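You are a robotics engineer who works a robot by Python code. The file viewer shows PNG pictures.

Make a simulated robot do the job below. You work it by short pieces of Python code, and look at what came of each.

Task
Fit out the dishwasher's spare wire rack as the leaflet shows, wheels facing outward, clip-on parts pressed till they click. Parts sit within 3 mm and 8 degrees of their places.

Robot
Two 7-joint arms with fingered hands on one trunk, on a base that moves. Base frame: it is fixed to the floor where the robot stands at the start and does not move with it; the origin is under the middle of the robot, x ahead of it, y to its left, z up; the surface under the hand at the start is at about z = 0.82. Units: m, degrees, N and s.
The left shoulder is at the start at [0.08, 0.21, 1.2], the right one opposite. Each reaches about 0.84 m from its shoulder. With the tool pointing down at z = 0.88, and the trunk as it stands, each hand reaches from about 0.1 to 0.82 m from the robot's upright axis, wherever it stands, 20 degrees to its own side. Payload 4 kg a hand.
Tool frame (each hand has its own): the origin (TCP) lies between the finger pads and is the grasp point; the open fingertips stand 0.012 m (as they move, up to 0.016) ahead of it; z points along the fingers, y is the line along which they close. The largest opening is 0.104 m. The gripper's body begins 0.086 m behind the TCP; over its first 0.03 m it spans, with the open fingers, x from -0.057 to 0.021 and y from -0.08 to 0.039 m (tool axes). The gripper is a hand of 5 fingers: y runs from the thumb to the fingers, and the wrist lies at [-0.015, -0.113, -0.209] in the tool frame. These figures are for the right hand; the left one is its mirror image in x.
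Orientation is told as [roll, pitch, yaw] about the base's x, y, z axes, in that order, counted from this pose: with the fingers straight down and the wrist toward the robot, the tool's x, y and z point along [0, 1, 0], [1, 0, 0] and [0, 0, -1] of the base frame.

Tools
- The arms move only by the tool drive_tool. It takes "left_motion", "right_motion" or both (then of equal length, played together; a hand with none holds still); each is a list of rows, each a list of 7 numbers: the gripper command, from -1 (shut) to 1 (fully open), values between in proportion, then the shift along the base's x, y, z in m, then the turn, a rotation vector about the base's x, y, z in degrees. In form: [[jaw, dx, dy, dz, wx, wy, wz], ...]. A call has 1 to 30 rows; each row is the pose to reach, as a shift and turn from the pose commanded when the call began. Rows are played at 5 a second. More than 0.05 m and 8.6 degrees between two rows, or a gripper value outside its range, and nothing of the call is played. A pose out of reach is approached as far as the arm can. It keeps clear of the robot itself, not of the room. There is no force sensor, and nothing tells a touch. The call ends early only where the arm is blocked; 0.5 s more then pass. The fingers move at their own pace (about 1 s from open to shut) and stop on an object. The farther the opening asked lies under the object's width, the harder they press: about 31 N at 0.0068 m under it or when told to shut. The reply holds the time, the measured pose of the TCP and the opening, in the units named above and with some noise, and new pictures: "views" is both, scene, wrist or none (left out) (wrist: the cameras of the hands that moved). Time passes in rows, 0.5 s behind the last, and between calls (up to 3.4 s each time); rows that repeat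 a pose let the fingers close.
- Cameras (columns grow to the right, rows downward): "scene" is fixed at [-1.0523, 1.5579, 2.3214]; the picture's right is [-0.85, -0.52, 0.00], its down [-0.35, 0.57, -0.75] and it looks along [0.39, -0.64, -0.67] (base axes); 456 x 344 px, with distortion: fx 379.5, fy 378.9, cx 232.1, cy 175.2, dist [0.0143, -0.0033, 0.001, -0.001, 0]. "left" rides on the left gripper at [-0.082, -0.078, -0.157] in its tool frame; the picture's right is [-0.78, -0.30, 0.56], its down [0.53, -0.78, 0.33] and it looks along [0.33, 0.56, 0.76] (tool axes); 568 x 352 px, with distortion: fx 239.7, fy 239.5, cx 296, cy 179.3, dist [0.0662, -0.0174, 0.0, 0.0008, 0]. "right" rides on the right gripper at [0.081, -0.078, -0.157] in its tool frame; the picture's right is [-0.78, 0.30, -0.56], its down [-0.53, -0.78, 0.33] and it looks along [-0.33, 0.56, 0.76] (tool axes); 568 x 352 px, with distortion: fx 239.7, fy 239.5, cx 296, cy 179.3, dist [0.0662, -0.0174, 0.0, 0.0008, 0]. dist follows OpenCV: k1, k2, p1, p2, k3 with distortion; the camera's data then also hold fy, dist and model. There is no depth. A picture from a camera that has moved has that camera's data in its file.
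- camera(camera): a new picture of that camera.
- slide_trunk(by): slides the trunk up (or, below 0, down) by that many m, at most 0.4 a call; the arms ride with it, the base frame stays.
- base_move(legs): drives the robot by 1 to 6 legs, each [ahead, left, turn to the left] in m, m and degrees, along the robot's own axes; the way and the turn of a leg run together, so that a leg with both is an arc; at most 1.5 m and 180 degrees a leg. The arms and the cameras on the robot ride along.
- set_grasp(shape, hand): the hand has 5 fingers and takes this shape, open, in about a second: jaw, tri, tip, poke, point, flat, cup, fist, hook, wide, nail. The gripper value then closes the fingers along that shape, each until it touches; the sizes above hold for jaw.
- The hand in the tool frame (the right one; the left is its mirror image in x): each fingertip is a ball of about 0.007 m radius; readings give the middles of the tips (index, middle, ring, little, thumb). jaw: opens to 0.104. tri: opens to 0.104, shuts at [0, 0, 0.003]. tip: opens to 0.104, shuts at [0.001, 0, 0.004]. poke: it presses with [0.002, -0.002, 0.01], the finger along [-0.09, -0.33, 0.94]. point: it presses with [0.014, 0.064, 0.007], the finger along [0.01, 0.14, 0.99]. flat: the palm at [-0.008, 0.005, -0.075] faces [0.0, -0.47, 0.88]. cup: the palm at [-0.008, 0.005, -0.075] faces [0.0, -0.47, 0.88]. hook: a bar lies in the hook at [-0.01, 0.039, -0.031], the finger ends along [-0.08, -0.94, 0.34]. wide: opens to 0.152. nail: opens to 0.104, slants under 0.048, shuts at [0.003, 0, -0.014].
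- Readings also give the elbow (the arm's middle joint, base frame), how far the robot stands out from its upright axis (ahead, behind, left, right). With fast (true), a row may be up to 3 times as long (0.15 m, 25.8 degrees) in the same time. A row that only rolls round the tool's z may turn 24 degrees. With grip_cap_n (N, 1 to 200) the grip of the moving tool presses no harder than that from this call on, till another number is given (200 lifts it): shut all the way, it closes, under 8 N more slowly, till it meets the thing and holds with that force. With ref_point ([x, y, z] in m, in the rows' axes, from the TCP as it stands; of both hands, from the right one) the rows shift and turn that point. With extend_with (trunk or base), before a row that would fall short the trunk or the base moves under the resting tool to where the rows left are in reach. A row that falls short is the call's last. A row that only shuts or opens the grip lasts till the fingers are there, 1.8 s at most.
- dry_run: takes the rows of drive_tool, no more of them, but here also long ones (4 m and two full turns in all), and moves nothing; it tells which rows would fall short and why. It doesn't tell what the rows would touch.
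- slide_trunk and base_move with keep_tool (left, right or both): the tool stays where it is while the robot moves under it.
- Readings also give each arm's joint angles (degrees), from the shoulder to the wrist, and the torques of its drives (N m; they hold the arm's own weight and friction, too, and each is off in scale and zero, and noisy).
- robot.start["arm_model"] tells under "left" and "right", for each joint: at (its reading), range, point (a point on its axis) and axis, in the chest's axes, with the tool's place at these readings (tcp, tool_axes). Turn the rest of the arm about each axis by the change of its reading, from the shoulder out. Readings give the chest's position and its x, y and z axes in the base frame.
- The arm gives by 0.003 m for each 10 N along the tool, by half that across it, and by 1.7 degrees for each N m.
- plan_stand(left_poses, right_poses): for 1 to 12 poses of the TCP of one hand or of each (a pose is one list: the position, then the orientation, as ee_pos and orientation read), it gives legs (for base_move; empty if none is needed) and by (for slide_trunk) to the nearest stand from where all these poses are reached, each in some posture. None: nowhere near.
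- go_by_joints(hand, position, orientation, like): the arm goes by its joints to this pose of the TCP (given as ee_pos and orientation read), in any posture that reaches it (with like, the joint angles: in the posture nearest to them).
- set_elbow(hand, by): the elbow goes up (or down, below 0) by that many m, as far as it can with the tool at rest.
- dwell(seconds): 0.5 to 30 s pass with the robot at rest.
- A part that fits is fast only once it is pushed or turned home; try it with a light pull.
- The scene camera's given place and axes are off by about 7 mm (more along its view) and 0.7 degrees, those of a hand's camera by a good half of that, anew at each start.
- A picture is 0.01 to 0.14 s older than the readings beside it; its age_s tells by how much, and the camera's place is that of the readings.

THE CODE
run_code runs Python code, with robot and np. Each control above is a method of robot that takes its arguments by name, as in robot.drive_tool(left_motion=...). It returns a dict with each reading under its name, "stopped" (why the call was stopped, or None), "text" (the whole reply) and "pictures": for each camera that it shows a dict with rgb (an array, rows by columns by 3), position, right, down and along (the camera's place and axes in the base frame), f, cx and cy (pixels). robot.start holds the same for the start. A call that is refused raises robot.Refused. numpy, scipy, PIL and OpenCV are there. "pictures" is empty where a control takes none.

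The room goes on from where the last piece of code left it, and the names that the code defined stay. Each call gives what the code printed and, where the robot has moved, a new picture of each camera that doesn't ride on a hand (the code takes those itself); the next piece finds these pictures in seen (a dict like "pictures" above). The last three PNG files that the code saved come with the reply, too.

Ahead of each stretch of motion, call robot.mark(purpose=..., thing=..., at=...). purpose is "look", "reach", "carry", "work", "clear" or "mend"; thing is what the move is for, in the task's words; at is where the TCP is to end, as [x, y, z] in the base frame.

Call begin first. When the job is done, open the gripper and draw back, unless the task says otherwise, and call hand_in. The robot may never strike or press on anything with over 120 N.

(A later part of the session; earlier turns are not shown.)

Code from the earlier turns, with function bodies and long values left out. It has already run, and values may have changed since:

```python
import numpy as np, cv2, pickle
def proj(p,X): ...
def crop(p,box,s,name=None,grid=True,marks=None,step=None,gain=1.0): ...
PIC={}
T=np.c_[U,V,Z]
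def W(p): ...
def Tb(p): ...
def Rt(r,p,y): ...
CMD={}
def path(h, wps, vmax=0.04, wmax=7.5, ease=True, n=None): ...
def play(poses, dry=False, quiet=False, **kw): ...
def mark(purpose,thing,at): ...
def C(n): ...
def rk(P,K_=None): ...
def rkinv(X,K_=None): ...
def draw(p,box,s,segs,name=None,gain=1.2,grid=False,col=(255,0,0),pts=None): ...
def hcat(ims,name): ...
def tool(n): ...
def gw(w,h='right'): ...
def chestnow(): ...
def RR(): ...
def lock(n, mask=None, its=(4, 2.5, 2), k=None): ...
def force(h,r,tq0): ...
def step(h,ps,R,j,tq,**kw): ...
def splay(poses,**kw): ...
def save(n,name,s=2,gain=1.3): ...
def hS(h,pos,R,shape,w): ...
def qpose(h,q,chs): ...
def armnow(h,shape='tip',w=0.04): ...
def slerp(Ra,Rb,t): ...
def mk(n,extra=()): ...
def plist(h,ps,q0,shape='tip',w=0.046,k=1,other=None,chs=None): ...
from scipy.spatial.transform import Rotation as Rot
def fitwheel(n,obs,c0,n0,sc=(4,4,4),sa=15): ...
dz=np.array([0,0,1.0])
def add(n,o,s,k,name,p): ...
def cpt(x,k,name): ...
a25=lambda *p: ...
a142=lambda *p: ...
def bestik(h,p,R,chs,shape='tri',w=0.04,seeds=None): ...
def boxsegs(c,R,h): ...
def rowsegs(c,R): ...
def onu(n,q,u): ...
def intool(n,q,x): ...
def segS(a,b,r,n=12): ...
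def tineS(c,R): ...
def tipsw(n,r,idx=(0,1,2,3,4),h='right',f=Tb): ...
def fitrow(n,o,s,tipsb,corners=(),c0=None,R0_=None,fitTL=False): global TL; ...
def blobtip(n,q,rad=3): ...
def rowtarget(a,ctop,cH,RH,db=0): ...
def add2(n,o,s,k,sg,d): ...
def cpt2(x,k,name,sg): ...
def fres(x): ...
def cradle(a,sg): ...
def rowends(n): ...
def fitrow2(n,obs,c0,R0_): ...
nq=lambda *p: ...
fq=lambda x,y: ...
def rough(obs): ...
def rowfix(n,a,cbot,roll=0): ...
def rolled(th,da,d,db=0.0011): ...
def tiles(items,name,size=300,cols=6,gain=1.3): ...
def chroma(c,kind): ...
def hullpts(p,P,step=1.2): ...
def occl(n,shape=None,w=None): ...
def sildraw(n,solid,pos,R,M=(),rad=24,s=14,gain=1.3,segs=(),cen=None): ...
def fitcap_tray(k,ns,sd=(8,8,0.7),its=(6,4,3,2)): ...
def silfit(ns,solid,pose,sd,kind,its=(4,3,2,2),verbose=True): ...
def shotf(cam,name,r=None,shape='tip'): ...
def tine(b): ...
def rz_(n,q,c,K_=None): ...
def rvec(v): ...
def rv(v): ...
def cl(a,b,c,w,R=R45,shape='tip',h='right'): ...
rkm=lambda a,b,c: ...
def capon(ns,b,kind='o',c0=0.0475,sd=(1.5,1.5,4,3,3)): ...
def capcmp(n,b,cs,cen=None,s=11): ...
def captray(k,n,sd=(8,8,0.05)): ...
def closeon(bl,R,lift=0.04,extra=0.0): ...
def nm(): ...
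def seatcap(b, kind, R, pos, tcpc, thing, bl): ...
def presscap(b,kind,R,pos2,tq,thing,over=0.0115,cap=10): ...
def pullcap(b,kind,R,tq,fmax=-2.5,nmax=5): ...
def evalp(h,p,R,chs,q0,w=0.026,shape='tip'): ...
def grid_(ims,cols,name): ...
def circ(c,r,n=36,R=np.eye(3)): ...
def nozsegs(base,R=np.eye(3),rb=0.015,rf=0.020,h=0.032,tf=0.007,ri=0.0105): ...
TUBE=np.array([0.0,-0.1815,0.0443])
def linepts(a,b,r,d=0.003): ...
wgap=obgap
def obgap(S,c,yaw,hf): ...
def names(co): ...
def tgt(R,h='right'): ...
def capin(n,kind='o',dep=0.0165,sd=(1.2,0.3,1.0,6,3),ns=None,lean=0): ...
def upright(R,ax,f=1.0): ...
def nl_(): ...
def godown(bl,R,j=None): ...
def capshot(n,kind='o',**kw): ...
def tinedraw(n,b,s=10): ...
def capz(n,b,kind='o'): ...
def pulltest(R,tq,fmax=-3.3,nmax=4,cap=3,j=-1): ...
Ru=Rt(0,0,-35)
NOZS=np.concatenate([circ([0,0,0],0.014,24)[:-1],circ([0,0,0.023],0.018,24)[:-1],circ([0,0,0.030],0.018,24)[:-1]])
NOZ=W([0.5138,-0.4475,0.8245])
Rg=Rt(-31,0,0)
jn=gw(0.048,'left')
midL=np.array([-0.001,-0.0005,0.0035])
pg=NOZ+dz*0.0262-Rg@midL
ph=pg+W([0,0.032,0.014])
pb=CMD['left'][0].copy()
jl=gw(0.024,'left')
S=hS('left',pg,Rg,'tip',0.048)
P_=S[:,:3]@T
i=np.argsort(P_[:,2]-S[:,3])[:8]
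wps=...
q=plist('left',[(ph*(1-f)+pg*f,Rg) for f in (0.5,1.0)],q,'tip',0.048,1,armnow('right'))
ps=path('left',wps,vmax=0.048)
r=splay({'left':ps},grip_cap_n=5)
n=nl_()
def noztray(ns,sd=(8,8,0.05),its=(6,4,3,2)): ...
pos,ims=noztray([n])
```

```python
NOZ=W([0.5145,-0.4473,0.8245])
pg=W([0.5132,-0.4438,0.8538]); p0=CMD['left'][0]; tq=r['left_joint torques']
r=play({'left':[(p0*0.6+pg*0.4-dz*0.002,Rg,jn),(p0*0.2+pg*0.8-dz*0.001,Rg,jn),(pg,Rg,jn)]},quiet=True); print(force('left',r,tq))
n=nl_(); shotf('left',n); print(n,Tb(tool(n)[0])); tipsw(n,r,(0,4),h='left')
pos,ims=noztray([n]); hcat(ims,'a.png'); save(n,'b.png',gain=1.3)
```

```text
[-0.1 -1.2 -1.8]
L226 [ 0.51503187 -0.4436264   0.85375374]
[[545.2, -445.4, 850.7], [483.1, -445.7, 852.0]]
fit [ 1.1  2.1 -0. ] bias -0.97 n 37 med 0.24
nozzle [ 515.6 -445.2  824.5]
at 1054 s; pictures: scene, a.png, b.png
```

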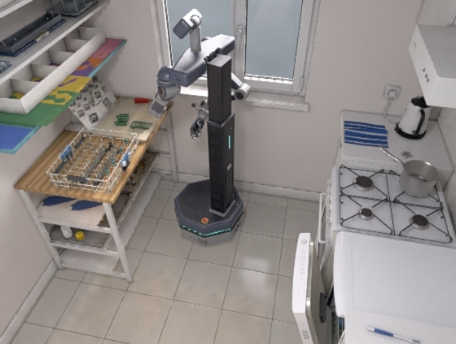

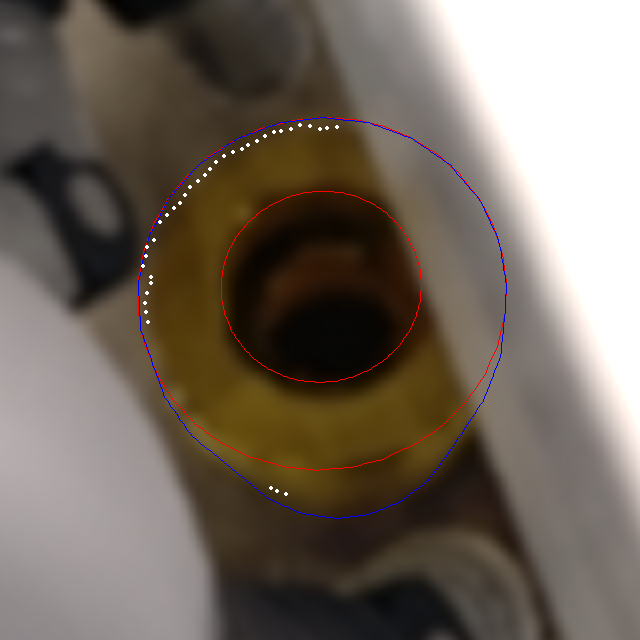

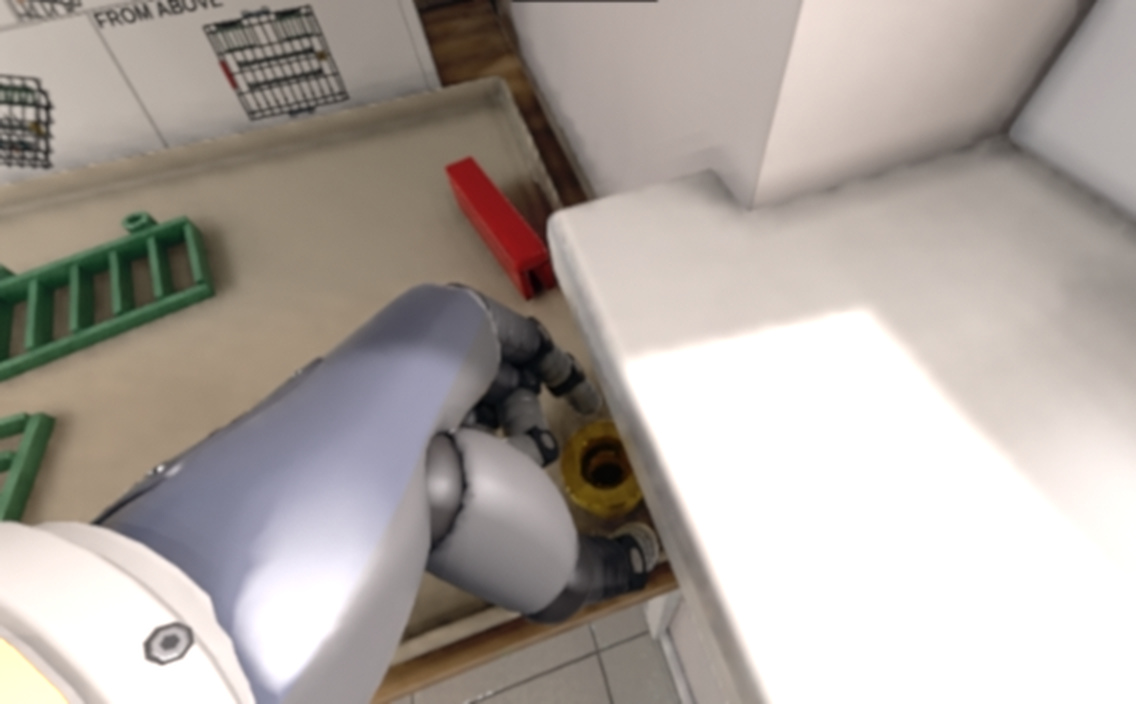

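```python
pg=pg+W([0.0005,0,-0.0003])
r=play({'left':[(pg,Rg,gw(0.042,'left')),(pg,Rg,-1),(pg,Rg,-1)]},grip_cap_n=5,quiet=True)
print(np.array(r['left_fingertips'])[[0,4]].round(4).tolist(), r['left_grip_width'])
mark('carry','nozzle',rk(TUBE+[0,0,0.012]))
if r['left_grip_width']>0.028:
    r=play({'left':[(pg+W([0,0.003,0.004]),Rg,-1),(pg+W([0.002,0.018,0.012]),Rg,-1),(pg+W([0.005,0.05,0.028]),Rg,-1)]},quiet=True)
    print(np.array(r['left_fingertips'])[[0,4]].round(4).tolist(), r['left_grip_width'])
n=nl_(); shotf('left',n)
def nozin(n,lean=31,sd=(2,0.4,1.5,6,3)):
    tp,tR=tool(n); ft=PIC[n]['ft']; mid=(ft[0]+ft[4])/2
    Rb=np.diag([1,-1,-1.]); L=Rot.from_rotvec(np.radians([0,lean,0])).as_matrix()
    def pose(x):
        Rl=L@Rot.from_rotvec(np.radians([x[4],x[3],0])).as_matrix()@Rb
        cen=mid+L@np.array([x[0],x[1],0])/1000
        return tp+tR@(cen-Rl[:,2]*(0.0265+x[2]/1000)), tR@Rl
    (pos,R),M=silfit([n],NOZS,pose,sd,'y',its=(5,3,2,2))
    bl=tR.T@(pos-tp); ax=tR.T@R[:,2]
    print('base in tool',(bl*1000).round(1),'axis',ax.round(3),'tilt',np.degrees(np.arccos(R[2,2])).round(1),' rack base',(rkinv(pos)*1000).round(1),'top',(rkinv(pos+R[:,2]*0.03)*1000).round(1))
    return pos,R,bl,ax,[sildraw(n,NOZS,pos,R,M,rad=40,s=9,gain=1.2,segs=[nozsegs(pos,R,rb=0.014,rf=0.018,h=0.030,tf=0.007,ri=0.0102)[i] for i in (0,2,3)])]
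pos,Rn,bl,ax,ims=nozin(n); hcat(ims+[crop(PIC[n],(262,195,342,275),9,grid=False,gain=1.3)],'a.png')
```

```text
[[-0.0001, 0.023, 0.0042], [-0.0003, -0.0231, 0.0029]] 0.0331
[[-0.0001, 0.023, 0.0042], [-0.0003, -0.0231, 0.0029]] 0.0316
fit [-0.1  0.   0.4  1.6 -1.6] bias -0.4 n 80 med 0.15
base in tool [14.2  0.8 26.3] axis [-0.538 -0.029 -0.842] tilt 2.1  rack base [-166.3 -692.1   29.6] top [-167.1 -692.9   59.5]
at 1057 s; pictures: scene, a.png
```

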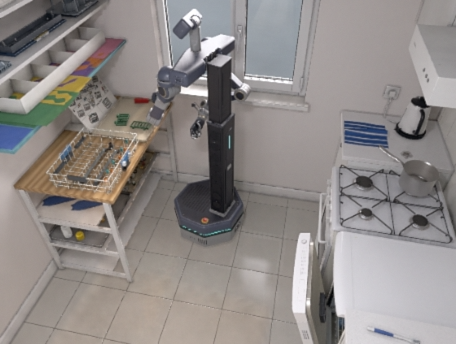

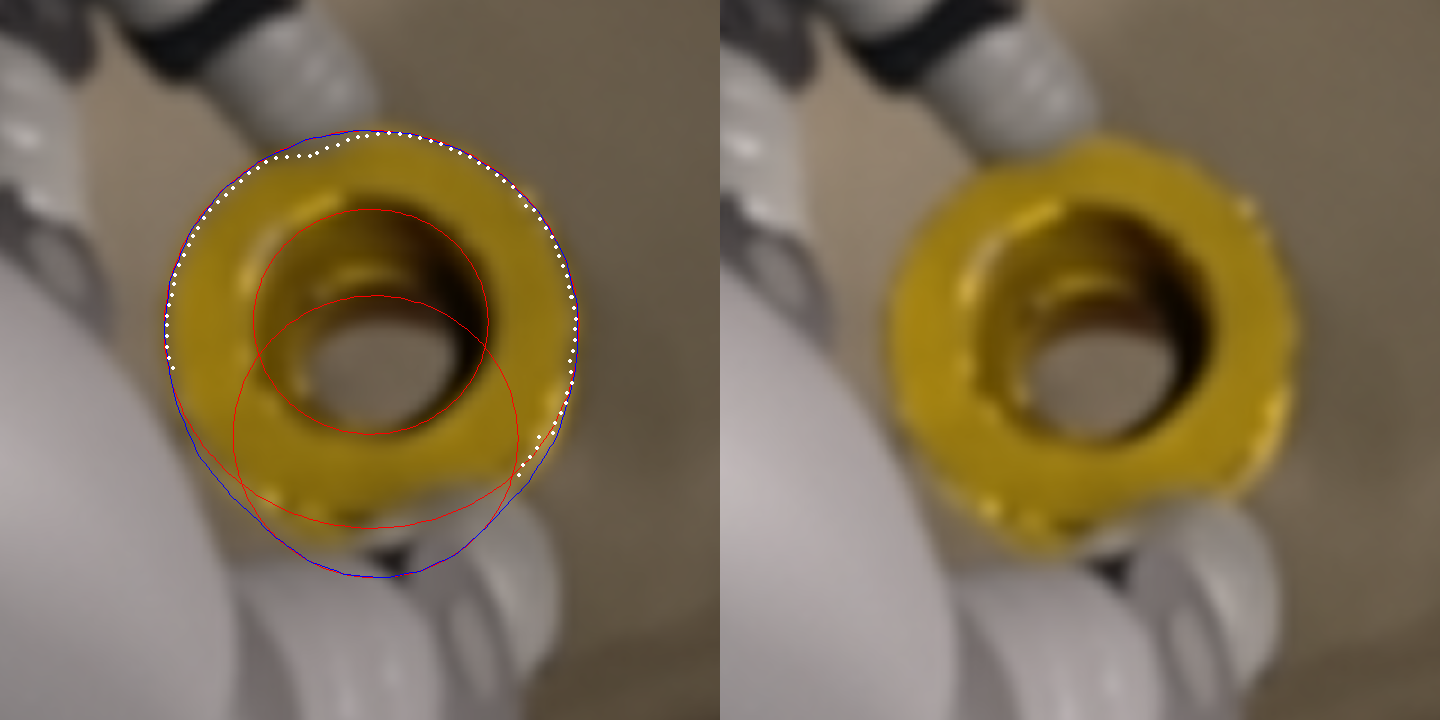

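```python
Rp=Rt(-31,0,22)
p1=rk(TUBE+[0,0,0.014])-Rp@bl; print(rkinv(p1))
pn=CMD['left'][0]
wps=[(pn+W([0.01,0.06,0.045]),Rg,-1),(W([0.59,-0.12,0.975]),Rt(-31,0,10),-1),(W([0.655,0.09,0.995]),Rp,-1),(p1+dz*0.06,Rp,-1),(p1+dz*0.012,Rp,-1)]
ps=path('left',wps,vmax=0.045)+[(p1,Rp,-1)]
q=plist('left',ps,r['left_joint angles'],'tip',0.034,2,armnow('right'))
for p_,R_,_ in ps[-9:]: 
    Sn=np.array([[*(p_+R_@bl+dz*0.012),0.018]])
    print((rkinv(p_)*1000).round(0),wgap(hS('left',p_,R_,'tip',0.034)),wgap(Sn)[0])
for y in (15,22,30):
  print(y,[(d,wgap(hS('left',rk(TUBE+[0,0,-d/1000])-Rt(-31,0,y)@bl,Rt(-31,0,y),'tip',0.034))[0]) for d in (0,8,14,20,24)])
```

```text
[-0.00118481 -0.18052234  0.08815563]
0 [-164. -672.   74.] room 0.061 tab 0.065 rackH 0.309 wireH -2.500 rackA 0.088 oth 0.136 e 0.000 [-11.  32. -59.  76. -11. -64. 101.]
2 [-145. -598.  113.] room 0.136 tab 0.104 rackH 0.262 wireH -3.400 rackA 0.099 oth 0.170 e 0.002 [  6.  22. -60.  94. -10. -69.  87.]
4 [-119. -516.  132.] room 0.218 tab 0.123 rackH 0.201 wireH 28.200 rackA 0.128 oth 0.206 e 0.002 [ 20.  10. -55. 106. -10. -69.  70.]
6 [ -93. -435.  151.] room 0.241 tab 0.142 rackH 0.140 wireH 60.300 rackA 0.139 oth 0.217 e 0.002 [ 30.   3. -47. 114.  -3. -70.  52.]
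8 [ -65. -352.  161.] room 0.219 tab 0.152 rackH 0.081 wireH 87.700 rackA 0.133 oth 0.209 e 0.002 [ 40.   1. -38. 117.   6. -72.  39.]
10 [ -37. -269.  169.] room 0.196 tab 0.160 rackH 0.055 wireH 114.900 rackA 0.128 oth 0.219 e 0.001 [ 48.   5. -30. 116.  16. -75.  30.]
12 [  -8. -193.  159.] room 0.175 tab 0.150 rackH 0.035 wireH 135.700 rackA 0.112 oth 0.241 e 0.001 [ 55.  11. -25. 108.  24. -75.  22.]
14 [  -1. -181.  100.] room 0.204 tab 0.091 rackH -0.009 wireH 99.600 rackA 0.081 oth 0.225 e 0.001 [ 56.   7. -24.  99.  26. -64.  14.]
15 [  -1. -181.   88.] room 0.213 tab 0.079 rackH -0.010 wireH 89.100 rackA 0.076 oth 0.221 e 0.000 [ 56.   6. -24.  97.  26. -62.  13.]
[ -80. -394.  157.] (np.float64(112.7), 41, [-75.0, -218.0, 112.0]) 158.2
[ -65. -352.  161.] (np.float64(82.9), 43, [-72.0, -218.0, 112.0]) 118.3
[ -51. -311.  165.] (np.float64(61.6), 43, [-60.0, -218.0, 112.0]) 79.7
[ -37. -269.  169.] (np.float64(55.8), 33, [-36.0, -218.0, 112.0]) 44.9
[ -23. -228.  173.] (np.float64(49.1), 10, [0.0, -218.0, 112.0]) 24.1
[  -8. -193.  159.] (np.float64(39.1), 0, [-30.0, -218.0, 112.0]) 17.7
[  -1. -181.  122.] (np.float64(19.4), 0, [-24.0, -218.0, 112.0]) 12.9
[  -1. -181.  100.] (np.float64(20.5), 1, [-27.0, -218.0, 112.0]) 12.9
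[  -1. -181.   88.] (np.float64(24.0), 0, [0.0, -215.0, 86.0]) 12.9
15 [(0, np.float64(14.6)), (8, np.float64(10.5)), (14, np.float64(8.5)), (20, np.float64(8.1)), (24, np.float64(6.5))]
22 [(0, np.float64(15.7)), (8, np.float64(12.2)), (14, np.float64(11.2)), (20, np.float64(10.4)), (24, np.float64(9.7))]
30 [(0, np.float64(11.7)), (8, np.float64(7.3)), (14, np.float64(5.9)), (20, np.float64(6.0)), (24, np.float64(5.9))]
at 1057 s; pictures: none, as the robot has not moved
```

```python
wps=[(pn+W([0.01,0.06,0.045]),Rg,-1),(W([0.59,-0.12,0.98]),Rt(-31,0,10),-1),(W([0.662,0.10,1.005]),Rp,-1),(p1+dz*0.065,Rp,-1),(p1+dz*0.012,Rp,-1)]
ps=path('left',wps,vmax=0.045)+[(p1,Rp,-1)]
r=splay({'left':ps},grip_cap_n=4)
print(np.array(r['left_fingertips'])[[0,4]].round(4).tolist(), r['left_grip_width'])
def nozshot(**kw):
    n=nl_(); shotf('left',n); lock(n,mk(n),its=(5,3,2,2)); print(n,'tcp',(rkinv(tool(n)[0])*1000).round(1))
    pos,Rn,bl,ax,ims=nozin(n,**kw)
    X=rk(TUBE)
    ims.append(draw(C(n),(262,200,352,290),8,[circ(X,0.0093),circ(X,0.0067),circ(X-dz*0.0245,0.0093)],gain=1.1))
    return n,pos,Rn,bl,ax,ims
n,pos,Rn,bl,ax,ims=nozshot(); hcat(ims,'a.png'); save(n,'b.png',gain=1.0)
```

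```text
t 1061.0 stopped None base [0.1315, -0.0481, 4.1] chest [0.1322, -0.0449, 1.2934]
  left uvz [0.6701 0.1182 0.9113] ori [-30.7   0.1  22. ] err [ 0.2 -1.7  2.7] [ 0.2  0.2 -0. ] w 0.031 elb [0.244 0.107 0.994] 
    q [61.6, 5.5, -29.7, 99.0, 25.3, -62.6, 13.6] tq [-2.23, 7.49, 0.66, 5.92, 0.36, 0.78, 0.03]
[[-0.0001, 0.023, 0.0042], [-0.0003, -0.0231, 0.0029]] 0.031
lock L228 307 med 0.14 [1.1 0.1 0.2] [ 0.05  0.   -0.09]
L228 tcp [  -1.1 -182.1   89. ]
fit [ 0.2  0.2 -1.  -0.8  9.2] bias -0.45 n 73 med 0.23
base in tool [12.7 -3.9 25.2] axis [-0.497  0.159 -0.853] tilt 9.2  rack base [  -4.  -185.2   60.9] top [   0.4 -183.4   90.5]
at 1061 s; pictures: scene, a.png, b.png
```

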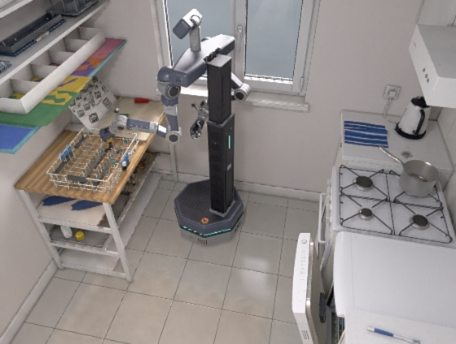

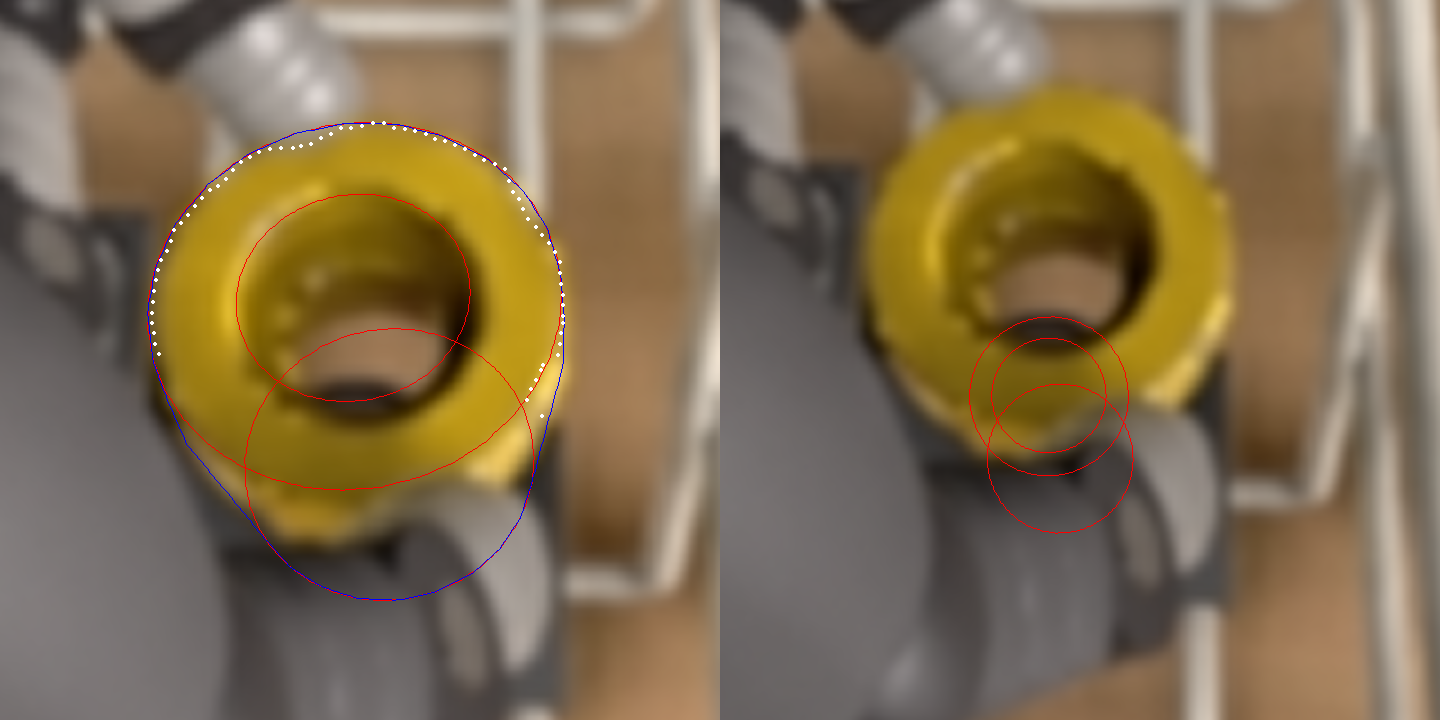

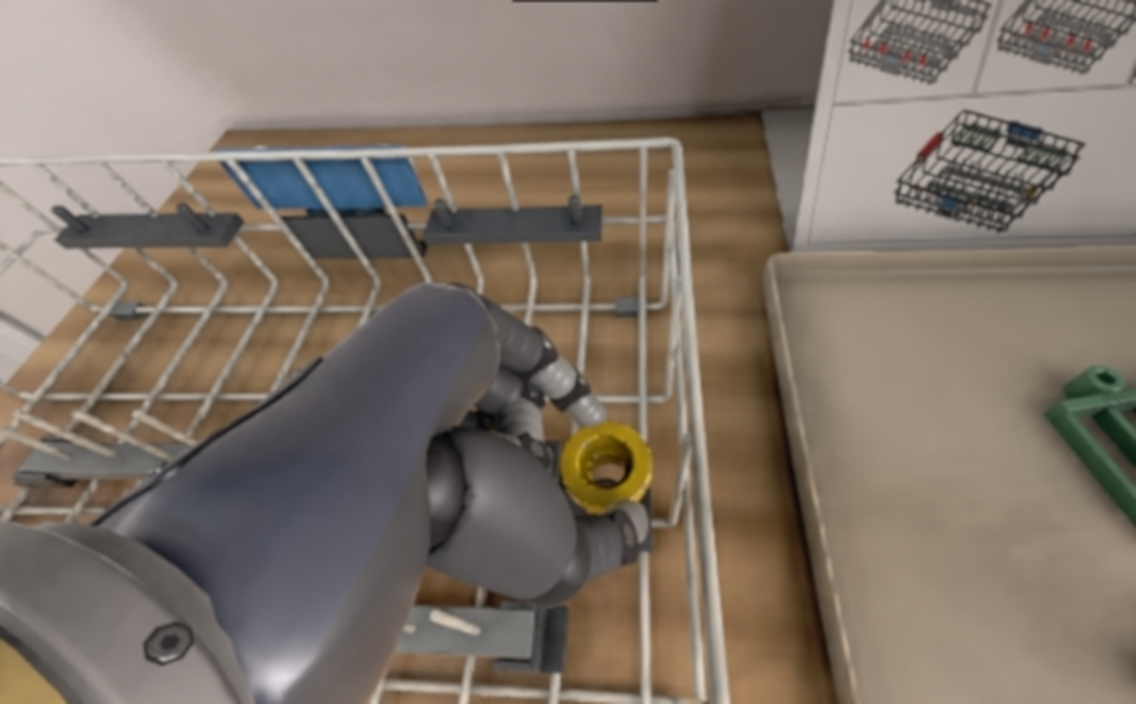

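```python
blN=np.array([0.0138,0.0004,0.0262]); axN=np.array([-0.525,-0.015,-0.851]); axN/=np.linalg.norm(axN)
def nozpose(n):
    tp,tR=tool(n); z=tR@axN; x=np.cross(tR[:,1],z); x/=np.linalg.norm(x)
    return tp+tR@blN, np.c_[x,np.cross(z,x),z]
ims=[]
for n_ in ('L227','L228'):
    pos,Rn=nozpose(n_); z=Rn[:,2]
    ims.append(draw(C(n_),(276,205,332,265),12,[circ(pos,0.0098,R=Rn),circ(pos+z*0.030,0.0103,R=Rn),circ(pos+z*0.030,0.018,R=Rn),circ(pos+z*0.018,0.008,R=Rn)],gain=1.3))
print(rkinv(pos)*1000)
hcat(ims,'a.png')
```

```text
[  -0.22172042 -183.32110549   59.37799749]
at 1061 s; pictures: a.png
```

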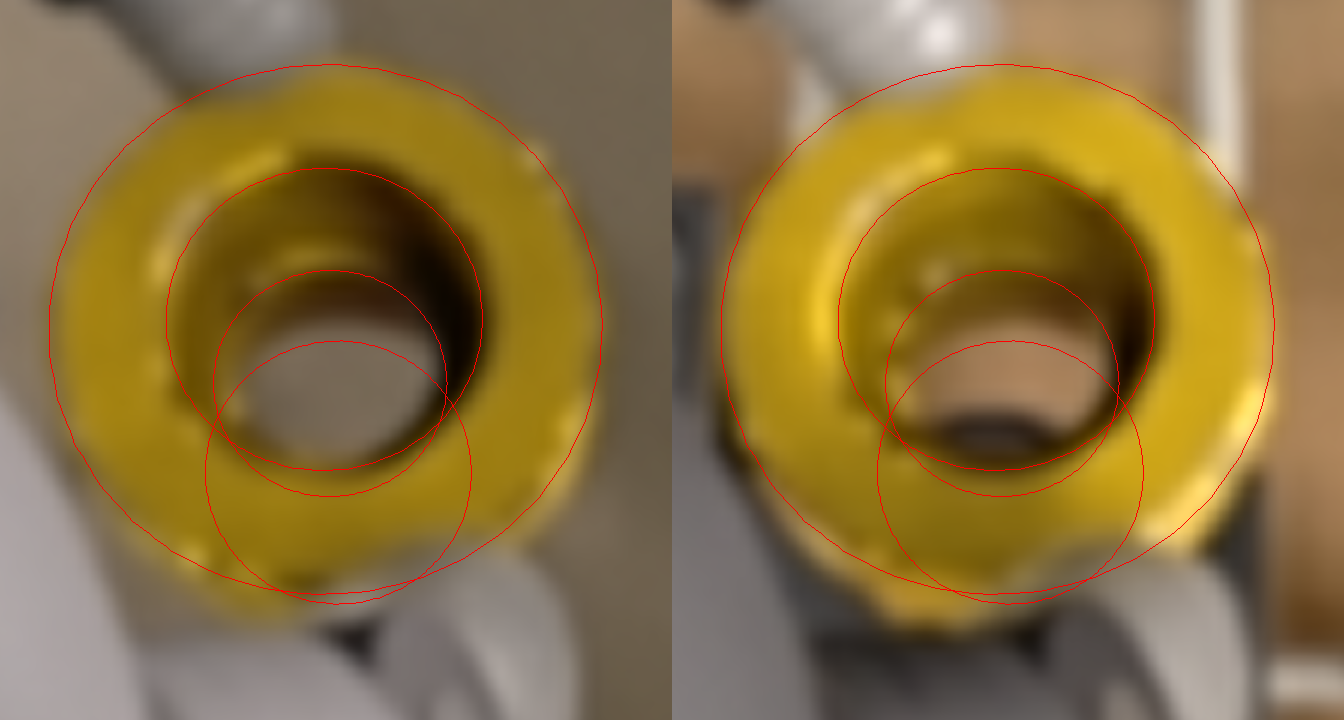

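```python
p=CMD['left'][0]+rv([-0.0002,0.0021,0]); tq=r['left_joint torques']
r=step('left',[p-dz*0.006,p-dz*0.0125],Rp,-1,tq)
def nozlook():
    n=nl_(); shotf('left',n); lock(n,mk(n),its=(5,3,2,2)); pos,Rn=nozpose(n); z=Rn[:,2]; X=rk(TUBE)
    print(n,'tcp',(rkinv(tool(n)[0])*1000).round(1),'base',(rkinv(pos)*1000).round(1))
    a=draw(C(n),(276,205,332,265),12,[circ(pos,0.011,R=Rn),circ(pos+z*0.030,0.018,R=Rn),circ(X,0.0093),circ(X,0.0067)],gain=1.3)
    return n,pos,[a,crop(PIC[n],(276,205,332,265),12,grid=False,gain=1.3)]
n,pos,ims=nozlook(); hcat(ims,'a.png')
```

```text
cmd [  -1.4 -178.4   75.7] act [  -2.5 -179.2   75.1] F [ 0.2 -0.1 -0.5] w 0.031 0.031 None
lock L229 367 med 0.15 [1.1 0.  0.6] [ 0.06 -0.01 -0.13]
L229 tcp [  -1.4 -179.2   75.7] base [  -0.6 -180.5   46.2]
at 1062 s; pictures: scene, a.png
```

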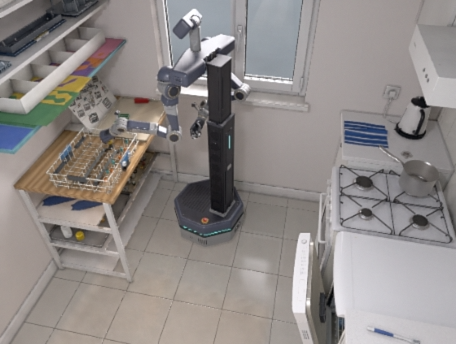

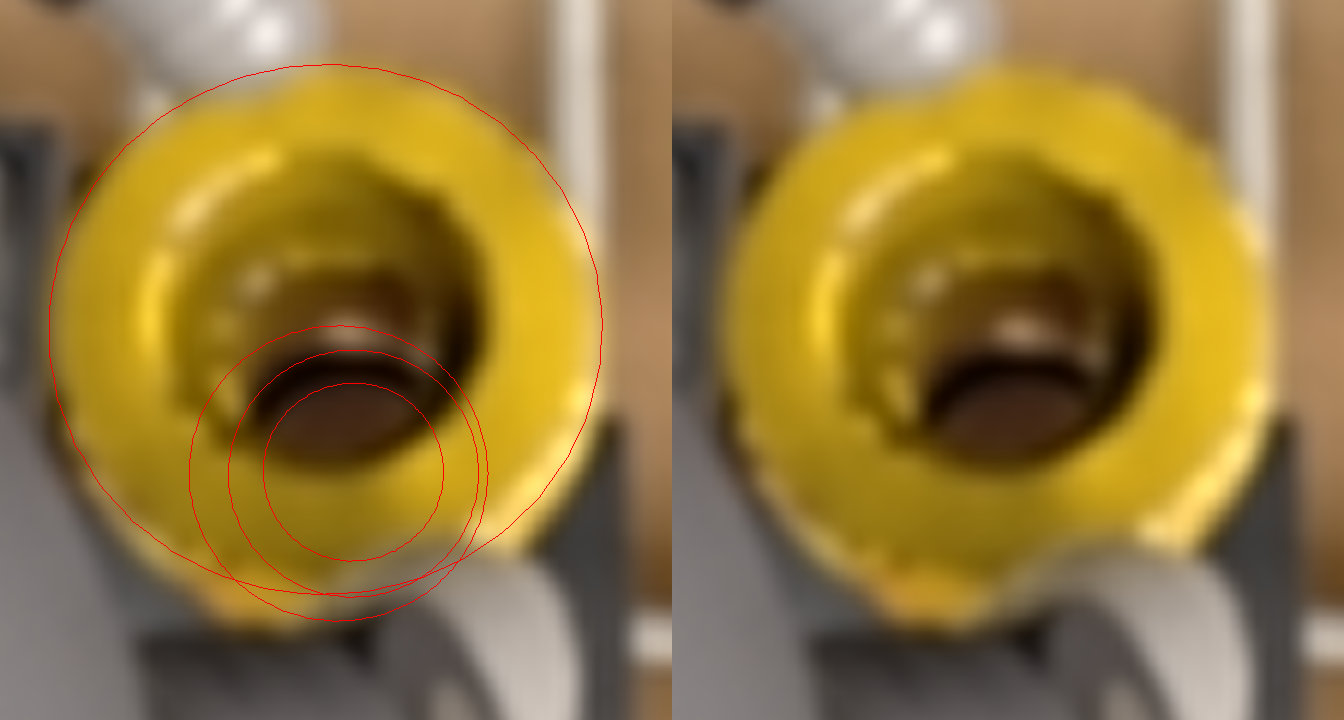

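```python
p=CMD['left'][0]+rv([0.0002,-0.0005,0])
r=step('left',[p-dz*0.003,p-dz*0.006,p-dz*0.009],Rp,-1,tq)
F=force('left',r,tq); zc=0.009
while F[2]<2.0 and zc<0.027:
    r=step('left',[p-dz*(zc+0.003),p-dz*(zc+0.005)],Rp,-1,tq); zc+=0.005; F=force('left',r,tq)
print(np.array(r['left_fingertips'])[[0,4]].round(4).tolist())
n,pos,ims=nozlook(); hcat(ims,'a.png')
```

```text
cmd [  -1.2 -178.9   66.7] act [  -1.1 -177.6   67.6] F [ 0.3 -0.1 -0.1] w 0.031 0.031 None
cmd [  -1.2 -178.9   61.7] act [  -1.5 -178.7   62.2] F [ 2.4 -0.6 -1.3] w 0.031 0.031 None
cmd [  -1.2 -178.9   56.7] act [  -0.8 -179.7   57.8] F [-0.8 -0.1  2.4] w 0.0311 0.0311 None
[[-0.0001, 0.023, 0.0042], [-0.0003, -0.0231, 0.0029]]
lock L230 382 med 0.16 [0.  0.7 0.6] [-0.04 -0.03 -0.07]
L230 tcp [  -0.7 -179.    58.4] base [   0.1 -180.2   28.9]
at 1064 s; pictures: scene, a.png
```

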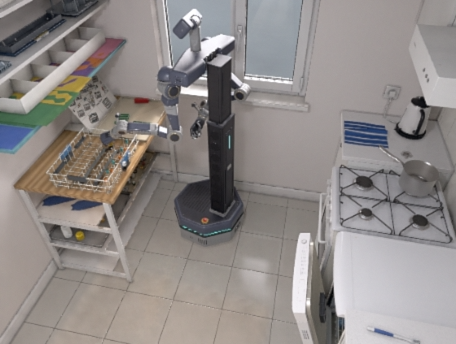

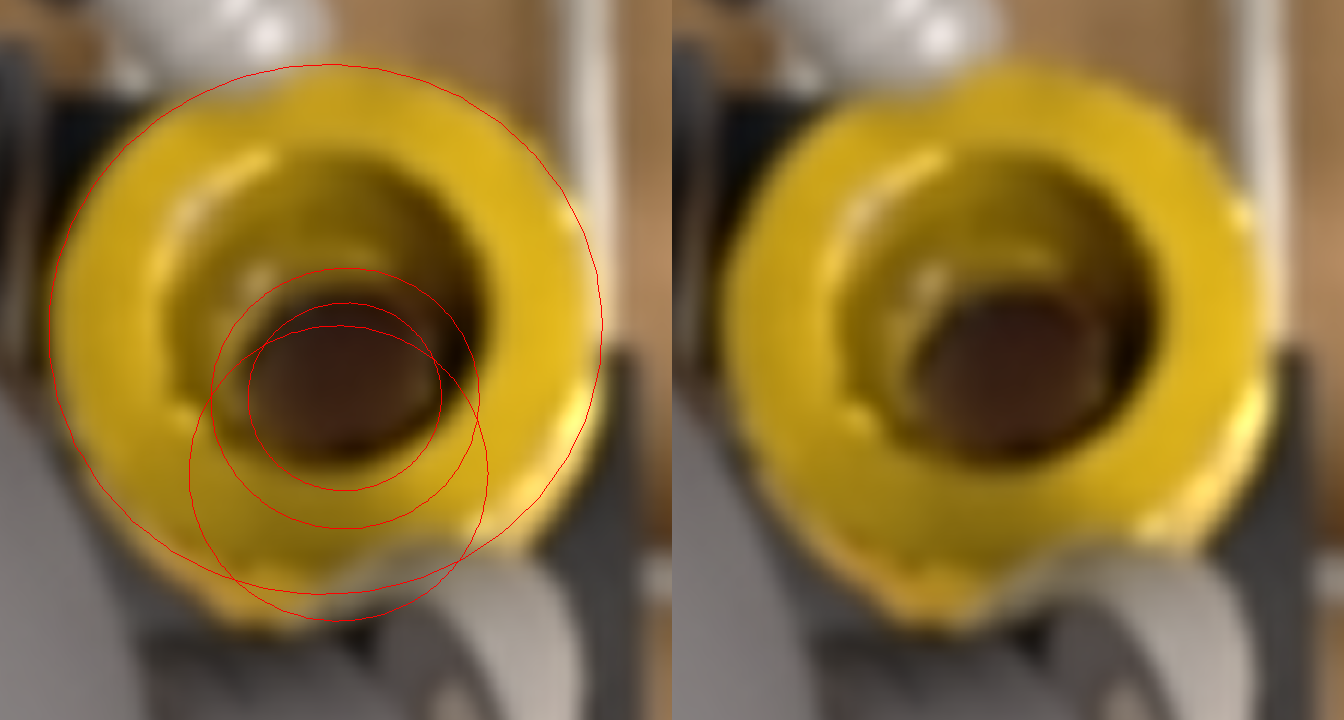

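```python
R0_=Rt(0,0,1.7); p=CMD['left'][0]; j46=gw(0.045,'left'); j16=gw(0.016,'left')
pc0=rkm(0.2,-180.3,0)
mark('work','nozzle',pc0+dz*0.066)
ps=[(p-dz*0.001,Rp,-1),(p-dz*0.001,Rp,j46)]
for f,c_,j in [(0.2,0.061,j46),(0.4,0.066,j46),(0.6,0.071,j46),(0.8,0.074,j46),(1.0,0.075,gw(0.03,'left'))]:
    ps.append((pc0+dz*c_,slerp(Rp,R0_,f),j))
ps.append((pc0+dz*0.073,R0_,j16)); ps.append((pc0+dz*0.072,R0_,j16))
print([wgap(hS('left',p_,R_,'tip',0.045))[0] for p_,R_,_ in ps])
if min(wgap(hS('left',p_,R_,'tip',0.045))[0] for p_,R_,_ in ps)>4:
    r=play({'left':ps},quiet=True,grip_cap_n=12); tq=r['left_joint torques']
    n=nl_(); shotf('left',n); lock(n,mk(n),its=(5,3,2,2)); tipsw(n,r,(0,4),h='left',f=rkinv)
    def nozdraw(n,c0,s=8):
        X=rk([TUBE[0],TUBE[1],c0]); q=proj(C(n),X+dz*0.018); q=[int(q[0]),int(q[1])]
        return draw(C(n),(q[0]-40,q[1]-40,q[0]+40,q[1]+40),s,nozsegs(X,RR(),rb=0.014,rf=0.018,h=0.030,tf=0.007,ri=0.0103),gain=1.1)
    hcat([nozdraw(n,0.028)],'a.png')
```

```text
[np.float64(9.7), np.float64(9.7), np.float64(12.1), np.float64(14.5), np.float64(17.6), np.float64(22.1), np.float64(18.8), np.float64(18.9), np.float64(19.0)]
lock L231 130 med 0.16 [ 0.8 -1.9  1.1] [-0.02  0.02 -0.01]
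[[15.1, -183.0, 70.3], [-15.6, -182.6, 71.1]]
at 1067 s; pictures: scene, a.png
```

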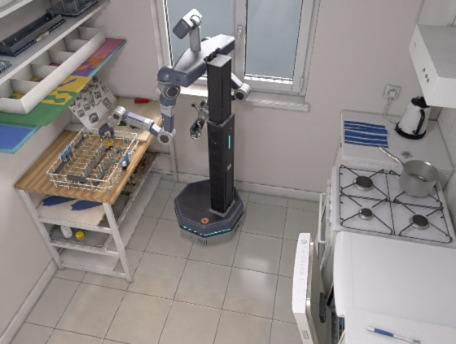

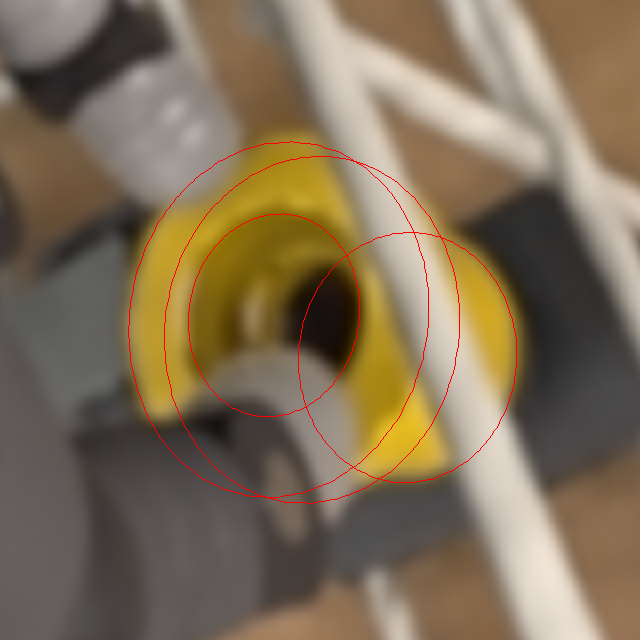

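```python
pc0=pc0+rv([0.0007,0.0012,0])
r=step('left',[pc0+dz*0.068,pc0+dz*0.064,pc0+dz*0.060],R0_,j16,tq)
print(np.array(r['left_fingertips'])[[0,4]].round(4).tolist())
F=force('left',r,tq); zc=0.060
while F[2]<14 and zc>0.051:
    zc-=0.003; r=step('left',[pc0+dz*zc],R0_,j16,tq); F=force('left',r,tq); print(np.array(r['left_fingertips'])[[0,4]].round(4).tolist())
n=nl_(); shotf('left',n); lock(n,mk(n),its=(5,3,2,2)); tipsw(n,r,(0,4),h='left',f=rkinv)
hcat([nozdraw(n,0.028)],'a.png')
```

```text
cmd [   0.9 -179.1   60. ] act [   1.1 -179.1   65. ] F [0.4 0.7 6.2] w 0.0134 0.0134 None
[[-0.003, 0.0061, 0.002], [0.0009, -0.0077, 0.0016]]
cmd [   0.9 -179.1   57. ] act [   0.9 -179.4   66.3] F [-1.  -0.2 12.6] w 0.0139 0.0139 None
[[-0.0018, 0.0063, 0.0018], [0.0009, -0.0077, 0.0016]]
cmd [   0.9 -179.1   54. ] act [   0.8 -177.6   65. ] F [-2.3 -0.5 18.8] w 0.0146 0.0146 None
[[-0.0018, 0.0063, 0.0018], [0.0002, -0.0091, 0.0011]]
lock L232 132 med 0.16 [ 1.4 -2.2  1.3] [-0.08 -0.05  0.  ]
[[8.5, -181.5, 64.5], [-6.9, -179.6, 65.0]]
at 1070 s; pictures: scene, a.png
```

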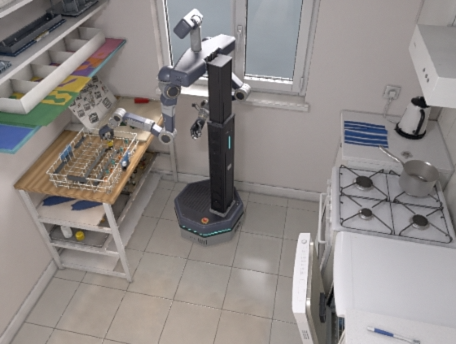

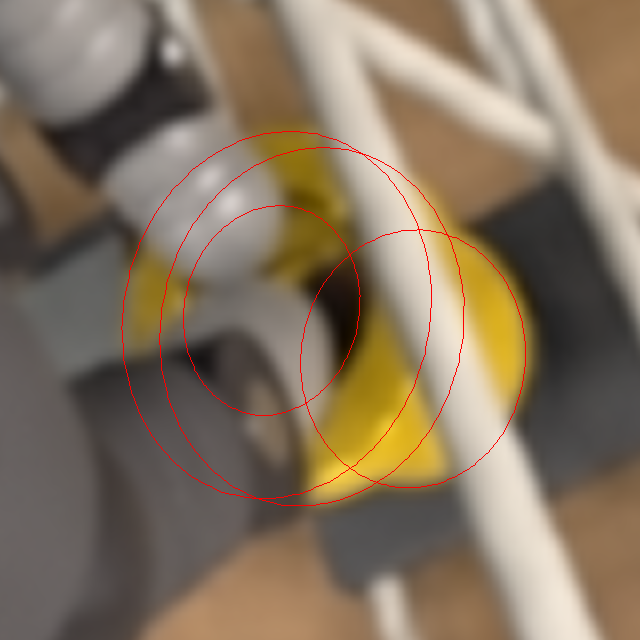

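```python
pc0=pc0+rv([0.0,-0.0003,0])
ps=[(pc0+dz*0.062,R0_,j16),(pc0+dz*0.071,R0_,j16),(pc0+dz*0.072,R0_,j46),(pc0+dz*0.066,R0_,j46),(pc0+dz*0.057,R0_,j46),(pc0+dz*0.0555,R0_,j46)]
r=play({'left':ps},quiet=True,grip_cap_n=3)
n=nl_(); shotf('left',n); lock(n,mk(n),its=(5,3,2,2)); tipsw(n,r,(0,4),h='left',f=rkinv); ims=[nozdraw(n,0.028,7)]
r=play({'left':[(pc0+dz*0.0555,R0_,-1)]*2},quiet=True); tq=r['left_joint torques']; print(r['left_grip_width'])
n=nl_(); shotf('left',n); lock(n,mk(n),its=(5,3,2,2)); tipsw(n,r,(0,4),h='left',f=rkinv); ims+=[nozdraw(n,0.028,7)]
hcat(ims,'a.png')
```

```text
lock L233 137 med 0.14 [-0.  -1.4  0.6] [-0.05 -0.08  0.1 ]
[[32.0, -179.3, 52.7], [-27.0, -180.4, 53.8]]
0.0297
lock L234 141 med 0.14 [-0.1 -1.4  0.6] [-0.07 -0.09  0.07]
[[24.1, -179.2, 53.2], [-23.0, -180.0, 52.9]]
at 1073 s; pictures: scene, a.png
```

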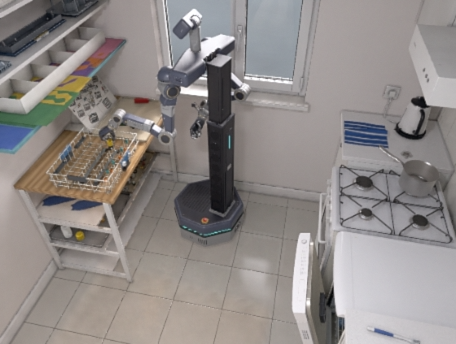

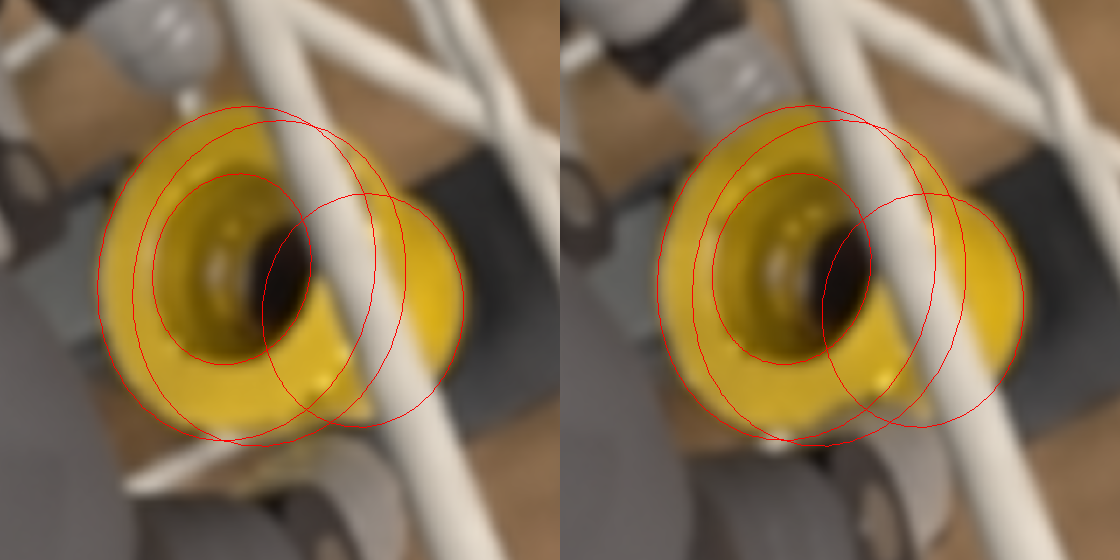

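```python
p=CMD['left'][0]; k=0; F=0
while F>-3.3 and k<4:
    k+=1; r=step('left',[p+dz*(0.0005+0.0014*k)],R0_,-1,tq); F=force('left',r,tq)[2]
n=nl_(); shotf('left',n); lock(n,mk(n),its=(5,3,2,2)); tipsw(n,r,(0,4),h='left',f=rkinv); ims=[ims[1],nozdraw(n,0.028,7)]
hcat(ims,'a.png')
```

```text
cmd [   0.9 -179.4   57.4] act [   3.  -178.1   56.9] F [ 0.2  0.1 -2.2] w 0.029 0.029 None
cmd [   0.9 -179.4   58.8] act [   1.7 -178.6   58.2] F [ 0.2 -0.  -4.4] w 0.0291 0.0291 None
lock L235 145 med 0.18 [ 0.8 -1.   0.3] [-0.07 -0.03  0.07]
[[23.6, -179.3, 54.9], [-23.5, -180.1, 54.7]]
at 1074 s; pictures: scene, a.png
```

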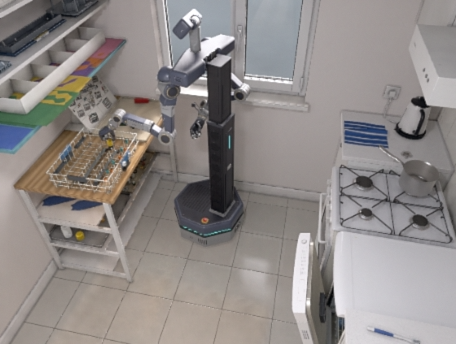

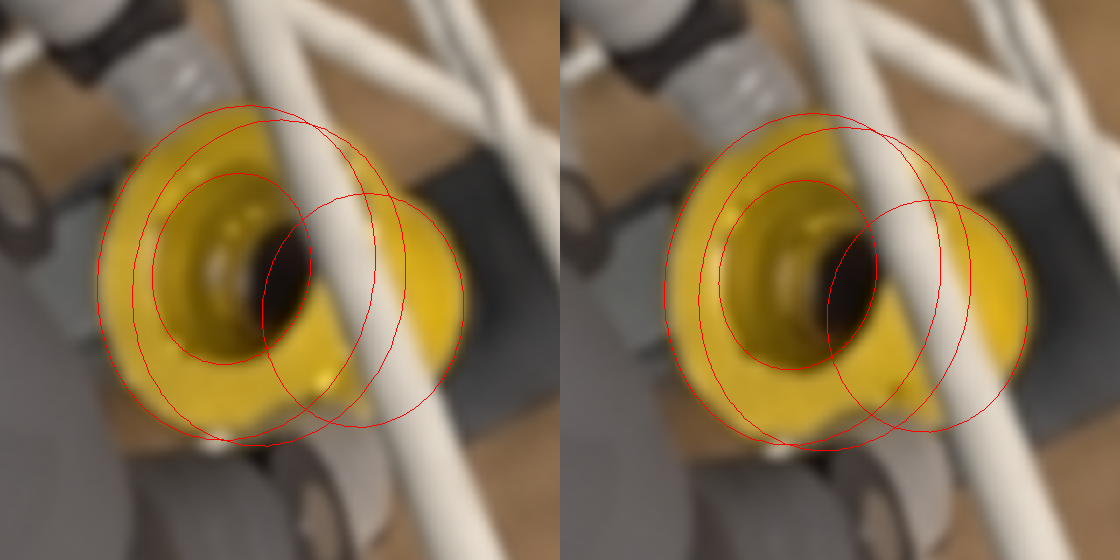

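```python
from scipy.ndimage import map_coordinates as mc_
from scipy.optimize import least_squares as lsq_
def imshift(n1,n2,box):
    A=PIC[n1]['rgb'].astype(float); B=PIC[n2]['rgb'].astype(float)
    ys,xs=np.mgrid[box[1]:box[3],box[0]:box[2]]
    def f(d):
        return np.concatenate([(mc_(B[...,k],[ys+d[1],xs+d[0]],order=1)*d[2]-A[ys,xs,k]).ravel() for k in range(3)])
    s=lsq_(f,[0.3,0.3,1.0],diff_step=1e-2,x_scale=[1,1,0.05]); return s.x.round(2)
X=rk([TUBE[0],TUBE[1],0.058]); q1_=proj(C('L234'),X); q2_=proj(C('L235'),X); print(q1_,q2_-q1_)
x0,y0=int(q1_[0]),int(q1_[1])
print('bore',imshift('L234','L235',(x0-14,y0-12,x0+3,y0+14)))
print('flange left edge',imshift('L234','L235',(x0-24,y0-8,x0-12,y0+20)))
print('index',imshift('L234','L235',(x0-28,y0-38,x0-8,y0-26)))
print('plate',imshift('L234','L235',(x0+36,y0-22,x0+46,y0+28)))
```

```text
[302.26961072 233.60791294] [ 0.90234249 -0.0908616 ]
bore [0.85 0.24 0.97]
flange left edge [1.15 0.09 0.98]
index [ 0.39 -0.11  0.97]
plate [ 0.74 -0.    0.99]
at 1074 s; pictures: none, as the robot has not moved
```

```python
crop(PIC['L228'],(10,55,190,145),8,'a.png',grid=True,gain=1.2)
crop(PIC['L228'],(190,55,360,145),8,'b.png',grid=True,gain=1.2)
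crop(PIC['R377'],(135,55,315,215),7,'c.png',grid=True,gain=1.0)
```

```text
at 1074 s; pictures: a.png, b.png, c.png
```

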